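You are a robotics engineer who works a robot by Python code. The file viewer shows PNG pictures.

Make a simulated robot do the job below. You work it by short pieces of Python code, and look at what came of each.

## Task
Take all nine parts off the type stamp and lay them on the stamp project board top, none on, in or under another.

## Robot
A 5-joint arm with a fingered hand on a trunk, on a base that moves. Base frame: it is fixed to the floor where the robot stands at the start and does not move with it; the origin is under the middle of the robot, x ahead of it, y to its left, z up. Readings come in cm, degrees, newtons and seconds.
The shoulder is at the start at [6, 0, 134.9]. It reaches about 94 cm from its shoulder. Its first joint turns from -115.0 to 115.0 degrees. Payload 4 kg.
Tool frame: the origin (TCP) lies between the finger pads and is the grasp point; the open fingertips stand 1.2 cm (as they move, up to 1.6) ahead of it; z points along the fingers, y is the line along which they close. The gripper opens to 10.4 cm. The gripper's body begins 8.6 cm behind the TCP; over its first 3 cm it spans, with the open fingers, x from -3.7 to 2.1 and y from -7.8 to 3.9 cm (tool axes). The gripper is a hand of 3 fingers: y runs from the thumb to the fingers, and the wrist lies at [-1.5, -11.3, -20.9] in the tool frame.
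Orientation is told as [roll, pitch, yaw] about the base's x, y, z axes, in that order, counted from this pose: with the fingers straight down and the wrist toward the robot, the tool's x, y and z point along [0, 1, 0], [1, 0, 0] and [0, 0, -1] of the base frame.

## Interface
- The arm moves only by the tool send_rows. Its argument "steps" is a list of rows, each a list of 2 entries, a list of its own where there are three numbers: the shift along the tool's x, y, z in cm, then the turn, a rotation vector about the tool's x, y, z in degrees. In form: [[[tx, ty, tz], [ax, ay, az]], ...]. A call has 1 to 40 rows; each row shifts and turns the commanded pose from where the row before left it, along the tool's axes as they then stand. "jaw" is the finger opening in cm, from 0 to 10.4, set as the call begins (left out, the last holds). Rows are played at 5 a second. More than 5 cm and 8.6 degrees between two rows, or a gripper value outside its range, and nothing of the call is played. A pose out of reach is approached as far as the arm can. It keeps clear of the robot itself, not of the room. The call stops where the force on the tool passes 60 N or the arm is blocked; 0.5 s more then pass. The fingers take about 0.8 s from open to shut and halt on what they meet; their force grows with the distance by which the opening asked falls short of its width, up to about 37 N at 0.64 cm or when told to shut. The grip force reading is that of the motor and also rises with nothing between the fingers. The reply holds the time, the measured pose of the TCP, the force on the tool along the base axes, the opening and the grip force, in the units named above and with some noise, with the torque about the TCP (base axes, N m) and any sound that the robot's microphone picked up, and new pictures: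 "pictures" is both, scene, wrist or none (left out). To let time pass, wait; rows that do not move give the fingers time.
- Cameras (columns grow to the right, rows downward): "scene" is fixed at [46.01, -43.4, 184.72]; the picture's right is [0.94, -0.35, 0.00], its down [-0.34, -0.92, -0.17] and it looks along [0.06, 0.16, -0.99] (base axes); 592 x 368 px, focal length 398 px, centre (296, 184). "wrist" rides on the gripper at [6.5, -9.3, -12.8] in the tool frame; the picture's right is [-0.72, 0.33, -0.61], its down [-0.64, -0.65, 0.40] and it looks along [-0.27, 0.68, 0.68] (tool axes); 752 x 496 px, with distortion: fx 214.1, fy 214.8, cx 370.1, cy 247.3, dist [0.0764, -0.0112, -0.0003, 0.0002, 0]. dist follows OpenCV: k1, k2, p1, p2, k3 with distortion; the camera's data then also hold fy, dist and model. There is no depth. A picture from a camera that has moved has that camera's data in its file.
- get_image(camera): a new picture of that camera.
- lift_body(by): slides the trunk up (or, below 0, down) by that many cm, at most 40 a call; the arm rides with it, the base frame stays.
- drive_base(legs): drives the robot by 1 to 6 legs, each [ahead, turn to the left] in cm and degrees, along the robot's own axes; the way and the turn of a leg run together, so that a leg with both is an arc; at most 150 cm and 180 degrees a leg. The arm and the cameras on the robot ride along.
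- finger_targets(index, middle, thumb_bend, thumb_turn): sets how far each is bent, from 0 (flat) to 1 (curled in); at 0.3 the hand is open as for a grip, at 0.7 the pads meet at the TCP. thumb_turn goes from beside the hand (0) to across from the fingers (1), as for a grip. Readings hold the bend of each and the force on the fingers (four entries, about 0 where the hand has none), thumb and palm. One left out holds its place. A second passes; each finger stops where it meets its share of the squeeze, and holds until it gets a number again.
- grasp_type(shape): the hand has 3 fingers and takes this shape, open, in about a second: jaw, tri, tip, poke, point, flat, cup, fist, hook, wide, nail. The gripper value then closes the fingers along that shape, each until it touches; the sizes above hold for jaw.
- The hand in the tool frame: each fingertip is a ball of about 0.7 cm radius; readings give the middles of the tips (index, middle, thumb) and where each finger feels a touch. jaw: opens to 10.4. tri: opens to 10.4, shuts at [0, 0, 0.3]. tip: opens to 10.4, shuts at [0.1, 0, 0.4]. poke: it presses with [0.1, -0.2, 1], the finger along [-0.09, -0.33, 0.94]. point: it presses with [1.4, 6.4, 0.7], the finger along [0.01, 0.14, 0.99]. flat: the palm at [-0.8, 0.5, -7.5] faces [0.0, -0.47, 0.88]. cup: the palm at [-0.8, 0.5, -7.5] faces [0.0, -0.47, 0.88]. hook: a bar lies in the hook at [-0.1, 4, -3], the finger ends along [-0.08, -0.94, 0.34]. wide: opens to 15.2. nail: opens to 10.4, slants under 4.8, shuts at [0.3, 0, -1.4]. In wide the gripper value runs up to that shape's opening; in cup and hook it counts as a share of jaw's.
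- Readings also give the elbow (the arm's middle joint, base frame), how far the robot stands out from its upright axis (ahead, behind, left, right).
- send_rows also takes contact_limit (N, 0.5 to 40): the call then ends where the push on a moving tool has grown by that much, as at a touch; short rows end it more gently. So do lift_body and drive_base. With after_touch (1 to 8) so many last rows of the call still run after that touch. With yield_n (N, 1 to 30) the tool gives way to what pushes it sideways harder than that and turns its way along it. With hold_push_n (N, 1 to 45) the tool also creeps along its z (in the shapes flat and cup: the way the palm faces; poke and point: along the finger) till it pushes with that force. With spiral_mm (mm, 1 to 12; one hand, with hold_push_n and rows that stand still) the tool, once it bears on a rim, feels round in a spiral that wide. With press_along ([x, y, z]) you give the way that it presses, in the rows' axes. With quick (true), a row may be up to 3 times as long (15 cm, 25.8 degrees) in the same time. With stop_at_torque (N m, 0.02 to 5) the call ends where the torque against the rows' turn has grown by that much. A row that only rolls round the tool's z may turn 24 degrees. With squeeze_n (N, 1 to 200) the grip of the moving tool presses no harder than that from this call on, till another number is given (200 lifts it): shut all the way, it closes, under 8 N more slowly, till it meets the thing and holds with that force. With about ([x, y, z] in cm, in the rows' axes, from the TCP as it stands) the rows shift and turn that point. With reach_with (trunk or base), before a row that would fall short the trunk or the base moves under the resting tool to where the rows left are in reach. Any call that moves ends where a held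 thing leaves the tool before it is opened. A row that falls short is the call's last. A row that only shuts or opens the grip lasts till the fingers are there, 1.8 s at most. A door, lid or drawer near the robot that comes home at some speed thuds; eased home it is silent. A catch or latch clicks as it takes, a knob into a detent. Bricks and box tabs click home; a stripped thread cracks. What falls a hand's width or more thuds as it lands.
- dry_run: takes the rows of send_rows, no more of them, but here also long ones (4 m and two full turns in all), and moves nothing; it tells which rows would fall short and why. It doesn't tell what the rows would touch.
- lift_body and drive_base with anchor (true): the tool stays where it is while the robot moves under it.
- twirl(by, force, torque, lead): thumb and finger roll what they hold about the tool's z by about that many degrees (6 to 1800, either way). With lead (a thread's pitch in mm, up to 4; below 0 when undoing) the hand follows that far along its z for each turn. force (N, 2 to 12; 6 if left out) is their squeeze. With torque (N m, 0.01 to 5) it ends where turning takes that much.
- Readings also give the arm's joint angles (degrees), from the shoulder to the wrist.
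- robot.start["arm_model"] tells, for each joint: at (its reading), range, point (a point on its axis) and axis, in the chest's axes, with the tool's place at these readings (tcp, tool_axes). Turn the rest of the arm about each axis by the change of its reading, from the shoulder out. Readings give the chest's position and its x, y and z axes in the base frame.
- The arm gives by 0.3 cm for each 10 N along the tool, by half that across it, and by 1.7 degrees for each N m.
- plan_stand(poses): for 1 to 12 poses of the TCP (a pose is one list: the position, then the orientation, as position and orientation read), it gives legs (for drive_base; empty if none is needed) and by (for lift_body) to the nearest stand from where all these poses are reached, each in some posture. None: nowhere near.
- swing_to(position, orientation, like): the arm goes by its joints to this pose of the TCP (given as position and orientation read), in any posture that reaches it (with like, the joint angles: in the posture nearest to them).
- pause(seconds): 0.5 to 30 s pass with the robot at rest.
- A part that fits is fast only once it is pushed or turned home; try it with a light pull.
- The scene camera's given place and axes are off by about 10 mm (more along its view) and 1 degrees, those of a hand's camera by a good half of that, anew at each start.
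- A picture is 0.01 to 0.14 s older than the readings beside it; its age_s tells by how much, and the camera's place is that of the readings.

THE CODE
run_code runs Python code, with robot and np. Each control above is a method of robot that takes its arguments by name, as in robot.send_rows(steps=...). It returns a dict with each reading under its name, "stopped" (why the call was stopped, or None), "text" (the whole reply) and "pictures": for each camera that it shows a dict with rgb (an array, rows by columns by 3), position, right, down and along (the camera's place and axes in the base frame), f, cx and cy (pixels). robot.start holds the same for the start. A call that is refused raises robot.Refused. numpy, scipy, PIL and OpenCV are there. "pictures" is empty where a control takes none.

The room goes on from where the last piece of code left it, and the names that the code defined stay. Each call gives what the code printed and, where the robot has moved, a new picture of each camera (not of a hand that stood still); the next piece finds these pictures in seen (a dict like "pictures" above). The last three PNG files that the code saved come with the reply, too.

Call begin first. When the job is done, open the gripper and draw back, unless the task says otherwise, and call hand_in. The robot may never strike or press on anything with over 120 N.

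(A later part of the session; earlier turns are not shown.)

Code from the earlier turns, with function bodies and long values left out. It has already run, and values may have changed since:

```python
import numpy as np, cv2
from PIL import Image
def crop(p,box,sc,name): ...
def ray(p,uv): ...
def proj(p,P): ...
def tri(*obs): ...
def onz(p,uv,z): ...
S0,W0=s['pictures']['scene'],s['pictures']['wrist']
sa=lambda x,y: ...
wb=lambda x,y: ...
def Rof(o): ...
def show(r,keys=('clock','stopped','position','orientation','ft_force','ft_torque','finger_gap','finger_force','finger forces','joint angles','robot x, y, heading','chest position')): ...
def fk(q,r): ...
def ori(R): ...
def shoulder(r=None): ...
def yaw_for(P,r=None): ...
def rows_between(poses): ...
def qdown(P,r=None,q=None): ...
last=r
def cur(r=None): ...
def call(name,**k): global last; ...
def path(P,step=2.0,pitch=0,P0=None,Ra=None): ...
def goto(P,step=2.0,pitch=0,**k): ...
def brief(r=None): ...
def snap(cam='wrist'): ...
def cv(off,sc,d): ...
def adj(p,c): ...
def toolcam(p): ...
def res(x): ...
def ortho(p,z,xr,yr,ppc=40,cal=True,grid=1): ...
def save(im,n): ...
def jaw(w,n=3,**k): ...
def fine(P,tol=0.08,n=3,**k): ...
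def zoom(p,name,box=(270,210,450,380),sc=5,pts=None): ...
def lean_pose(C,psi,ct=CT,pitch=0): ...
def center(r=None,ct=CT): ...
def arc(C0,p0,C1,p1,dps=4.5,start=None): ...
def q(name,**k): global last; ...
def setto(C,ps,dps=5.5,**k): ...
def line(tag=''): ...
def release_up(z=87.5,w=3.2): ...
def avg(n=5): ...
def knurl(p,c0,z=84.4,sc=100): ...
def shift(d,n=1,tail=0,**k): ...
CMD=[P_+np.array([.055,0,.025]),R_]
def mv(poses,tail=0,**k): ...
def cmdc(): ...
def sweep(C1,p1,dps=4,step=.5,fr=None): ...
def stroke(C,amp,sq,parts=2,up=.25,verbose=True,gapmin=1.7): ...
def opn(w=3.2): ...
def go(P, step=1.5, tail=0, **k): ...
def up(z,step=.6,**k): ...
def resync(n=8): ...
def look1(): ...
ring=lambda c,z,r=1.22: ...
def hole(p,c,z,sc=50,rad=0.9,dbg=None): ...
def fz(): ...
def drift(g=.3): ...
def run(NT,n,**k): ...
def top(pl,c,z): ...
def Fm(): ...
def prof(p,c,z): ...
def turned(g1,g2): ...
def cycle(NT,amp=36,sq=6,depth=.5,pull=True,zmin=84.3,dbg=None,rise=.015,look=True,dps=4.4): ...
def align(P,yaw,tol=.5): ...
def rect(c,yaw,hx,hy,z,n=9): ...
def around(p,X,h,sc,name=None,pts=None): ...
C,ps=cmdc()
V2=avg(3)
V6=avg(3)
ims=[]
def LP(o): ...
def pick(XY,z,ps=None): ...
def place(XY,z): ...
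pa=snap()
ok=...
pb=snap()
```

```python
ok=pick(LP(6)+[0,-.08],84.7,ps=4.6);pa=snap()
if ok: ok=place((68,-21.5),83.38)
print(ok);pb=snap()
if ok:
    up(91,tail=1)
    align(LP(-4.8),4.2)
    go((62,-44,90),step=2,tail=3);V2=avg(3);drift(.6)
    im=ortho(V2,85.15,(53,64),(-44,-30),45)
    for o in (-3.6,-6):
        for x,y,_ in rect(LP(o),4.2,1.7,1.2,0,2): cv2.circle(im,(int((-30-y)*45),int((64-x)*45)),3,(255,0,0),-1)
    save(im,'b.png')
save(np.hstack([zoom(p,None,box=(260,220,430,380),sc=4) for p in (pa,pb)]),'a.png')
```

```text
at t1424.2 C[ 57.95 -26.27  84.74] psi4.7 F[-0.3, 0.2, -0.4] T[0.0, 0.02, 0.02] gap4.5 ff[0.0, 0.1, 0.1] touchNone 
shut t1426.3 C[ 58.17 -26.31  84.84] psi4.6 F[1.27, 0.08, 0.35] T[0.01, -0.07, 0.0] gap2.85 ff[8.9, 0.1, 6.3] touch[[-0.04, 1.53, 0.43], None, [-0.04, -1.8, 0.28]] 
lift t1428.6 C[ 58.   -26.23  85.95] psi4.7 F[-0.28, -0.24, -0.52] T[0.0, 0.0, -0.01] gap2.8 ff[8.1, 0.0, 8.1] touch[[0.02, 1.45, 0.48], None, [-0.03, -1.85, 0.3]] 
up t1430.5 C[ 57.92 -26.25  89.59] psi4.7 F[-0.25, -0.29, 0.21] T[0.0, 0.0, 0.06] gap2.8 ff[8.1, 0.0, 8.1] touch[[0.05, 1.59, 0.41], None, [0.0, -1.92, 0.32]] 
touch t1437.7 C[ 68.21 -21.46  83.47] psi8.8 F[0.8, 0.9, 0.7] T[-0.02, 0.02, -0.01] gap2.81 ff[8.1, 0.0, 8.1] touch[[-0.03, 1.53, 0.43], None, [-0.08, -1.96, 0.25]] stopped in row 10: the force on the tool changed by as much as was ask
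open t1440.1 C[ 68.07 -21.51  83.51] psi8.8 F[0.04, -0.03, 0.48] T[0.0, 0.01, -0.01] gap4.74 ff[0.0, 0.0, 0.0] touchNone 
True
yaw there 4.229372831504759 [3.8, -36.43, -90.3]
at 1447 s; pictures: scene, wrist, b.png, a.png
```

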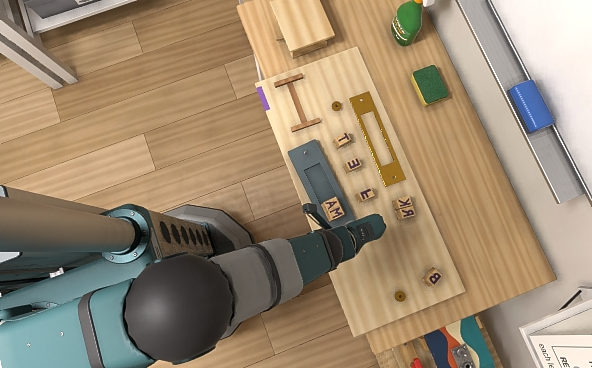

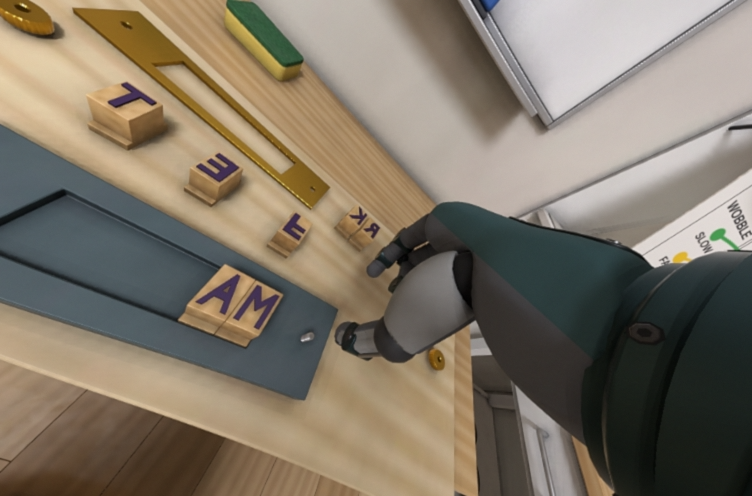

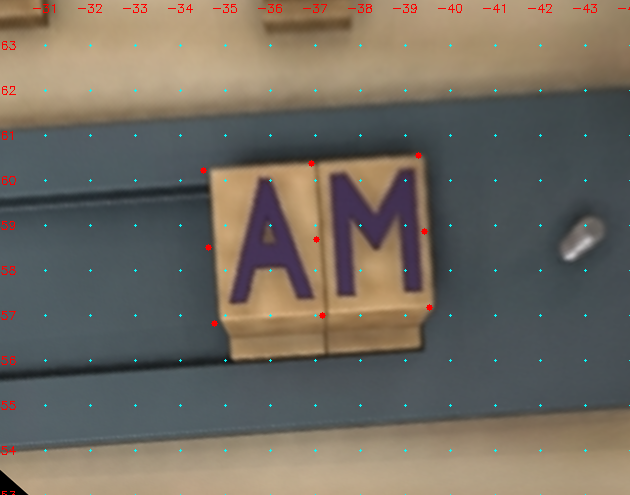

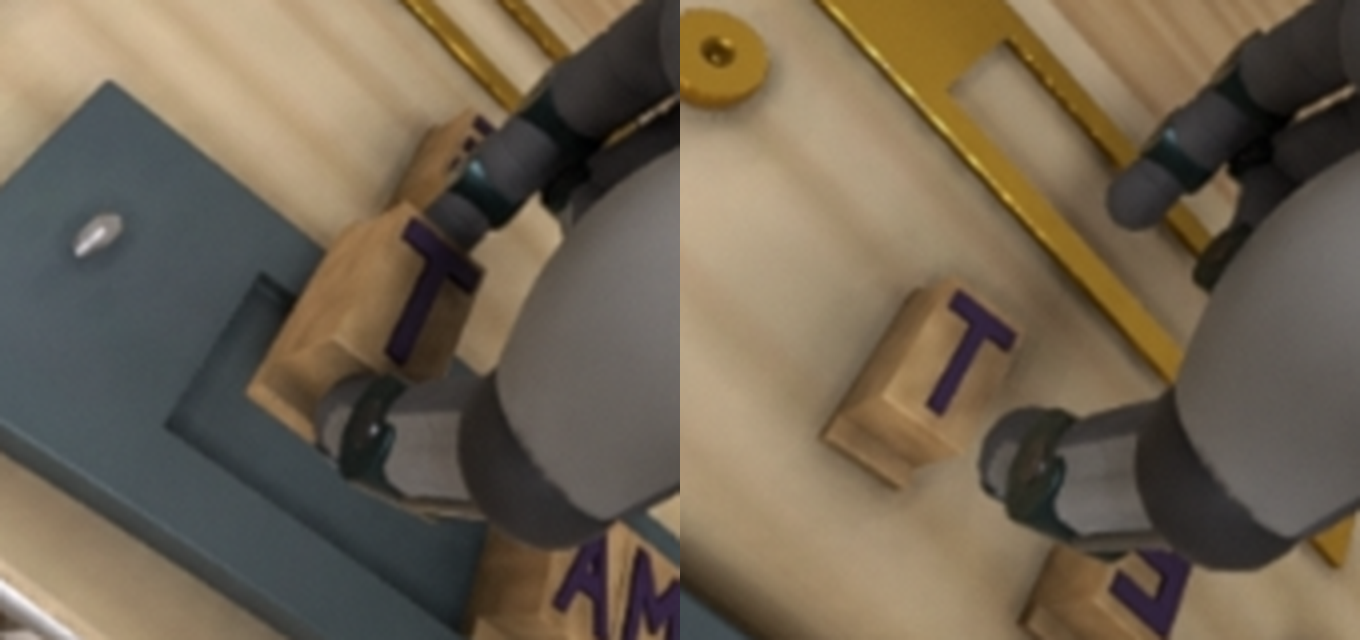

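```python
ok=pick(LP(-3.6)+[.05,-.08],84.7,ps=4.8);pa=snap()
if ok: ok=place((67.3,-49),83.38)
print('A',ok)
if ok:
    ok=pick(LP(-6)+[.05,-.05],84.7,ps=3.6);pb=snap()
    if ok: ok=place((67,-55.5),83.38)
    print('M',ok)
if ok:
    go((74,-52,90),step=2,tail=3);U1=avg(3)
    save(ortho(U1,83.85,(71,80),(-49,-38),60),'b.png')
save(np.hstack([zoom(p,None,box=(260,220,430,380),sc=4) for p in (pa,pb)]),'a.png')
```

```text
at t1451.9 C[ 58.73 -35.78  84.7 ] psi4.7 F[0.2, 0.2, 0.1] T[0.0, 0.02, -0.04] gap4.52 ff[0.0, 0.1, 0.1] touchNone 
shut t1454.2 C[ 58.72 -35.78  84.73] psi4.7 F[-0.08, -0.1, 0.09] T[0.0, 0.03, 0.01] gap3.0 ff[6.6, 0.0, 7.0] touch[[0.01, 1.69, 0.41], None, [-0.03, -1.75, 0.31]] 
lift t1456.5 C[ 58.69 -36.06  85.94] psi4.7 F[-0.63, -0.13, -0.09] T[0.01, 0.0, 0.0] gap2.98 ff[6.9, 0.0, 7.0] touch[[-0.01, 1.71, 0.47], None, [0.03, -1.72, 0.29]] 
up t1458.4 C[ 58.61 -35.85  89.66] psi4.7 F[-0.02, 0.07, 0.1] T[-0.04, 0.0, -0.01] gap2.96 ff[6.9, 0.1, 6.9] touch[[-0.01, 1.67, 0.4], None, [-0.01, -1.68, 0.35]] 
touch t1466.7 C[ 67.25 -48.95  83.46] psi-7.0 F[-0.4, -0.1, 0.8] T[-0.01, -0.03, -0.01] gap2.95 ff[7.1, 0.0, 7.3] touch[[-0.06, 1.73, 0.37], None, [-0.11, -1.67, 0.29]] stopped in row 11: the force on the tool changed by as much as was ask
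open t1469.3 C[ 67.27 -48.95  83.41] psi-7.0 F[0.13, -0.18, 0.34] T[0.02, 0.0, -0.01] gap4.53 ff[0.1, 0.1, 0.0] touchNone 
A True
at t1477.1 C[ 58.64 -38.3   84.8 ] psi3.6 F[0.1, 0.2, 0.7] T[0.04, 0.01, -0.01] gap4.53 ff[0.1, 0.1, 0.0] touchNone 
shut t1479.2 C[ 58.76 -38.26  84.71] psi3.6 F[1.12, 0.19, -0.01] T[0.05, -0.04, 0.0] gap2.96 ff[8.6, 0.0, 6.6] touch[[-0.13, 1.72, 0.43], None, [-0.01, -1.74, 0.29]] 
lift t1481.6 C[ 58.75 -38.24  85.78] psi3.6 F[-0.4, 0.23, -0.16] T[-0.01, -0.03, 0.0] gap2.96 ff[7.5, 0.0, 7.5] touch[[0.02, 1.79, 0.45], None, [-0.04, -1.75, 0.27]] 
up t1483.5 C[ 58.89 -38.3   89.67] psi3.6 F[0.03, 0.0, 0.3] T[0.0, 0.02, -0.05] gap2.96 ff[7.5, 0.0, 7.4] touch[[-0.03, 1.73, 0.45], None, [0.0, -1.71, 0.39]] 
touch t1492.3 C[ 67.03 -55.38  83.52] psi-12.9 F[0.0, -0.3, 0.9] T[-0.01, 0.04, -0.02] gap2.97 ff[7.6, 0.1, 7.8] touch[[0.11, 1.66, 0.38], None, [0.02, -1.69, 0.29]] stopped in row 12: the force on the tool changed by as much as was ask
open t1494.9 C[ 67.05 -55.39  83.47] psi-12.9 F[0.05, 0.16, 0.21] T[0.0, 0.01, -0.03] gap4.58 ff[0.1, 0.1, 0.0] touchNone 
M True
at 1499 s; pictures: scene, wrist, b.png, a.png
```

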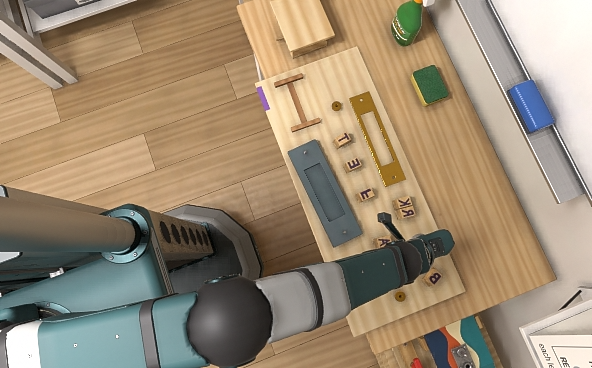

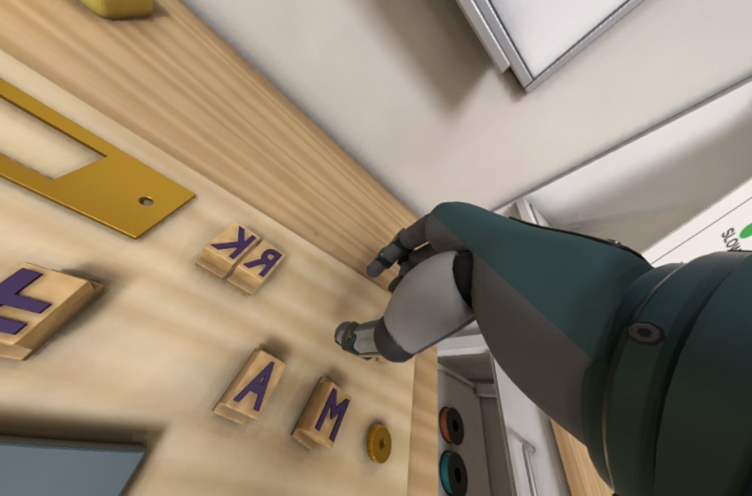

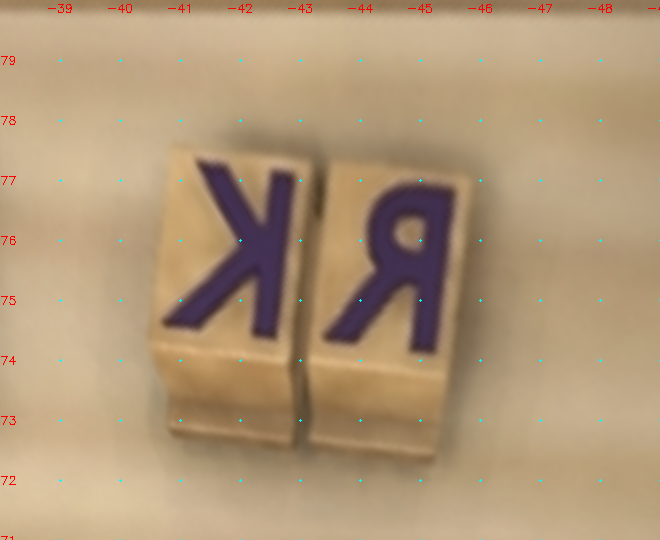

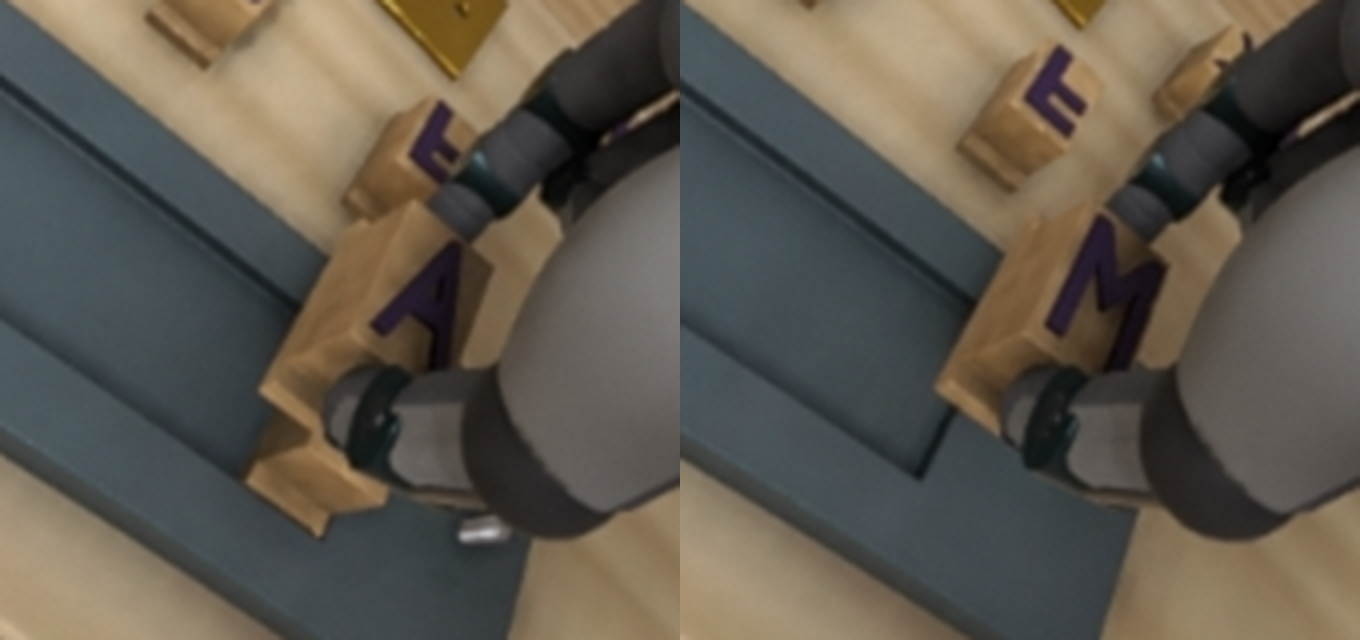

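```python
ok=pick(np.array([75.58,-44.5]),83.4,ps=-4.5)
if ok: ok=place((76.2,-51.5),83.38)
print(ok)
if ok:
    go((62,-56,95),step=2,tail=3);F1=avg(3)
    go((62,-30,95),step=2.5,tail=3);F2=avg(3)
    save(F1['rgb'],'a.png');save(F2['rgb'],'b.png')
```

```text
at t1503.4 C[ 75.58 -44.68  83.4 ] psi-4.3 F[-0.3, -0.8, -1.2] T[0.03, 0.05, 0.0] gap4.41 ff[0.1, 0.0, 0.0] touchNone 
shut t1505.4 C[ 75.56 -44.68  83.39] psi-4.3 F[-0.09, -0.09, 0.24] T[0.0, 0.01, -0.01] gap2.64 ff[8.0, 0.0, 8.0] touch[[0.01, 1.44, 0.4], None, [-0.06, -1.92, 0.33]] 
lift t1507.7 C[ 75.62 -44.68  84.49] psi-4.3 F[-0.12, -0.05, -0.04] T[0.0, 0.02, 0.0] gap2.56 ff[8.2, 0.0, 8.2] touch[[0.01, 1.52, 0.4], None, [0.01, -1.92, 0.31]] 
up t1509.7 C[ 75.58 -44.64  88.28] psi-4.3 F[-0.06, 0.07, -0.26] T[-0.05, 0.0, -0.02] gap2.56 ff[8.2, 0.1, 8.2] touch[[-0.06, 1.51, 0.36], None, [0.01, -1.9, 0.27]] 
touch t1516.0 C[ 76.27 -51.76  83.28] psi-8.2 F[0.4, -1.6, 1.7] T[0.05, -0.01, -0.04] gap2.55 ff[8.2, 0.0, 8.6] touch[[-0.05, 1.57, 0.42], None, [-0.01, -1.87, 0.29]] stopped in row 11: the force on the tool changed by as much as was ask
open t1518.5 C[ 76.28 -51.76  83.23] psi-8.2 F[-0.24, 0.03, 0.42] T[0.02, 0.0, -0.02] gap4.71 ff[0.0, 0.0, 0.0] touchNone 
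True
at 1526 s; pictures: scene, wrist, a.png, b.png
```

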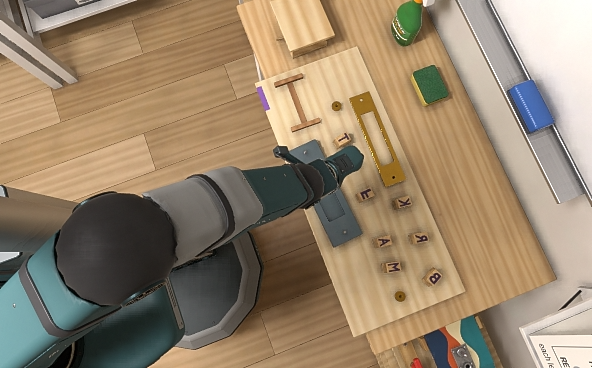

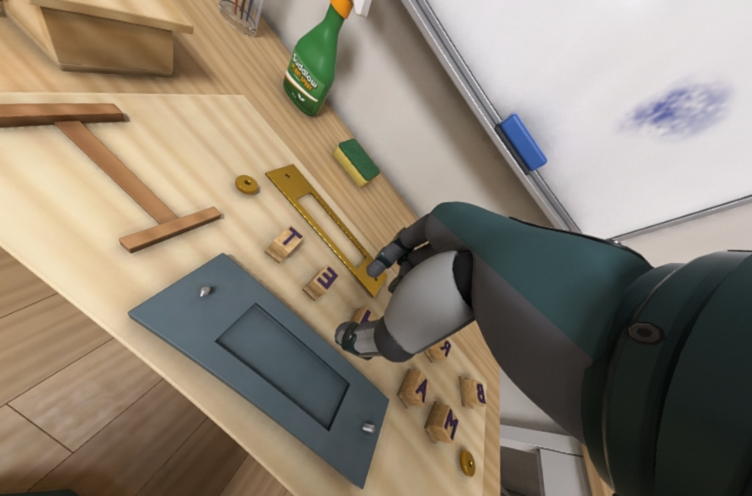

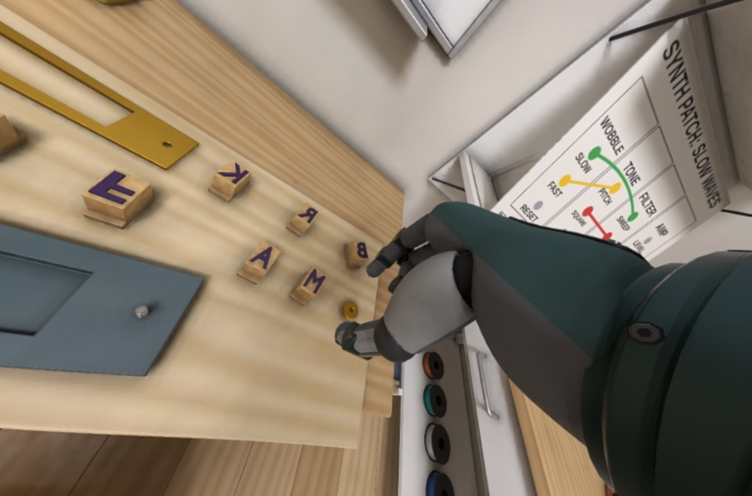

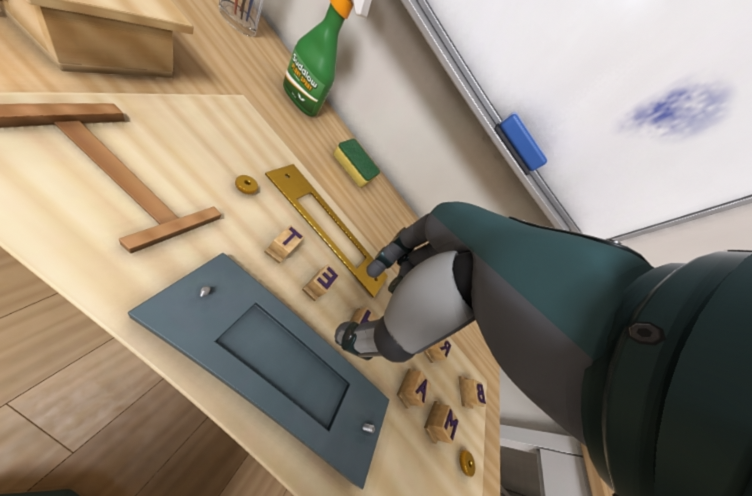

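```python
go((60,-40,103),step=2.5,tail=1)
q('grasp_type',shape='jaw');mv([],tail=3,jaw=10.4)
T_end=np.array([47,-58,103.]);poses=sweep(T_end,yaw_for(T_end),step=2.5)
d=robot.dry_run(steps=rows_between([tuple(CMD)]+poses))['text'];print(d[:200])
if d.startswith('every'): mv(poses,tail=2)
q('pause',seconds=2);line()
Sx=snap('scene')
f=lambda p:np.array(Image.fromarray(p['rgb']).crop((240,0,480,345)).resize((720,1035),Image.LANCZOS))
save(np.hstack([f(S0),f(Sx)]),'a.png')
```

```text
every row is in reach
fingertips at the last pose, as now bent (base frame): [[52.7, -59.6, 102.8], [52.1, -61.2, 102.7], [41.4, -55.8, 102.9]]
 t1534.2 C[ 46.86 -58.1  103.11] psi-21.4 F[0.11, 0.09, 0.11] T[0.01, -0.01, -0.01] gap9.85 ff[0.0, 0.1, 0.0] touchNone
at 1534 s; pictures: scene, wrist, a.png
```

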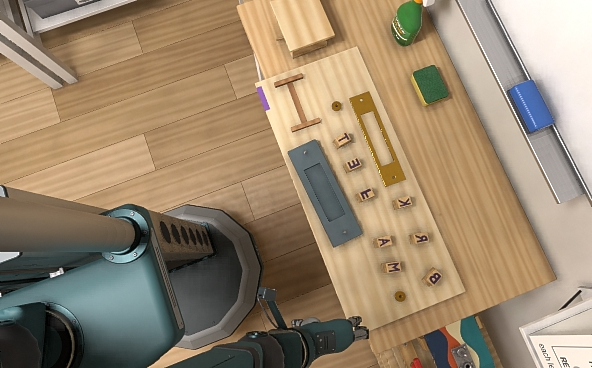

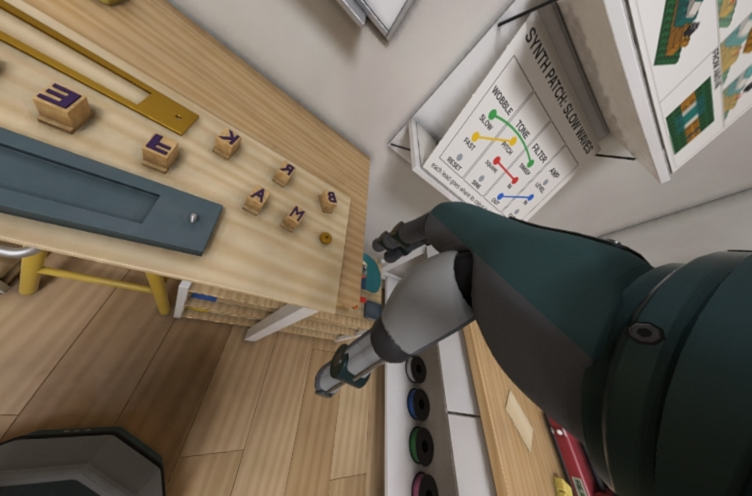

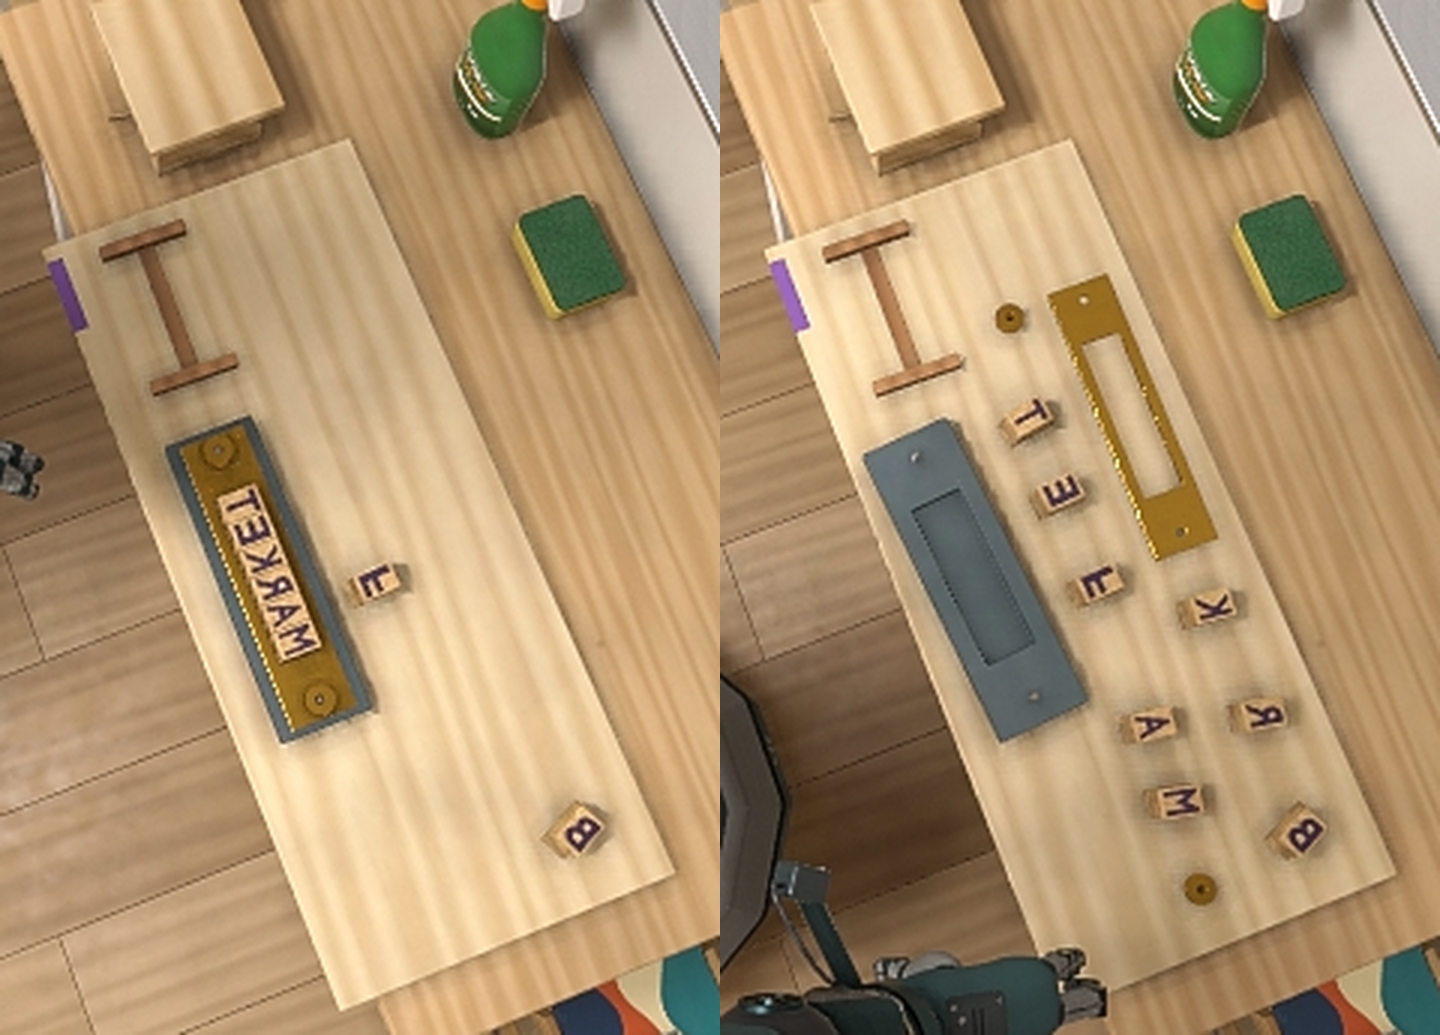

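Request:
hand_in()

```text
Handed in.
```

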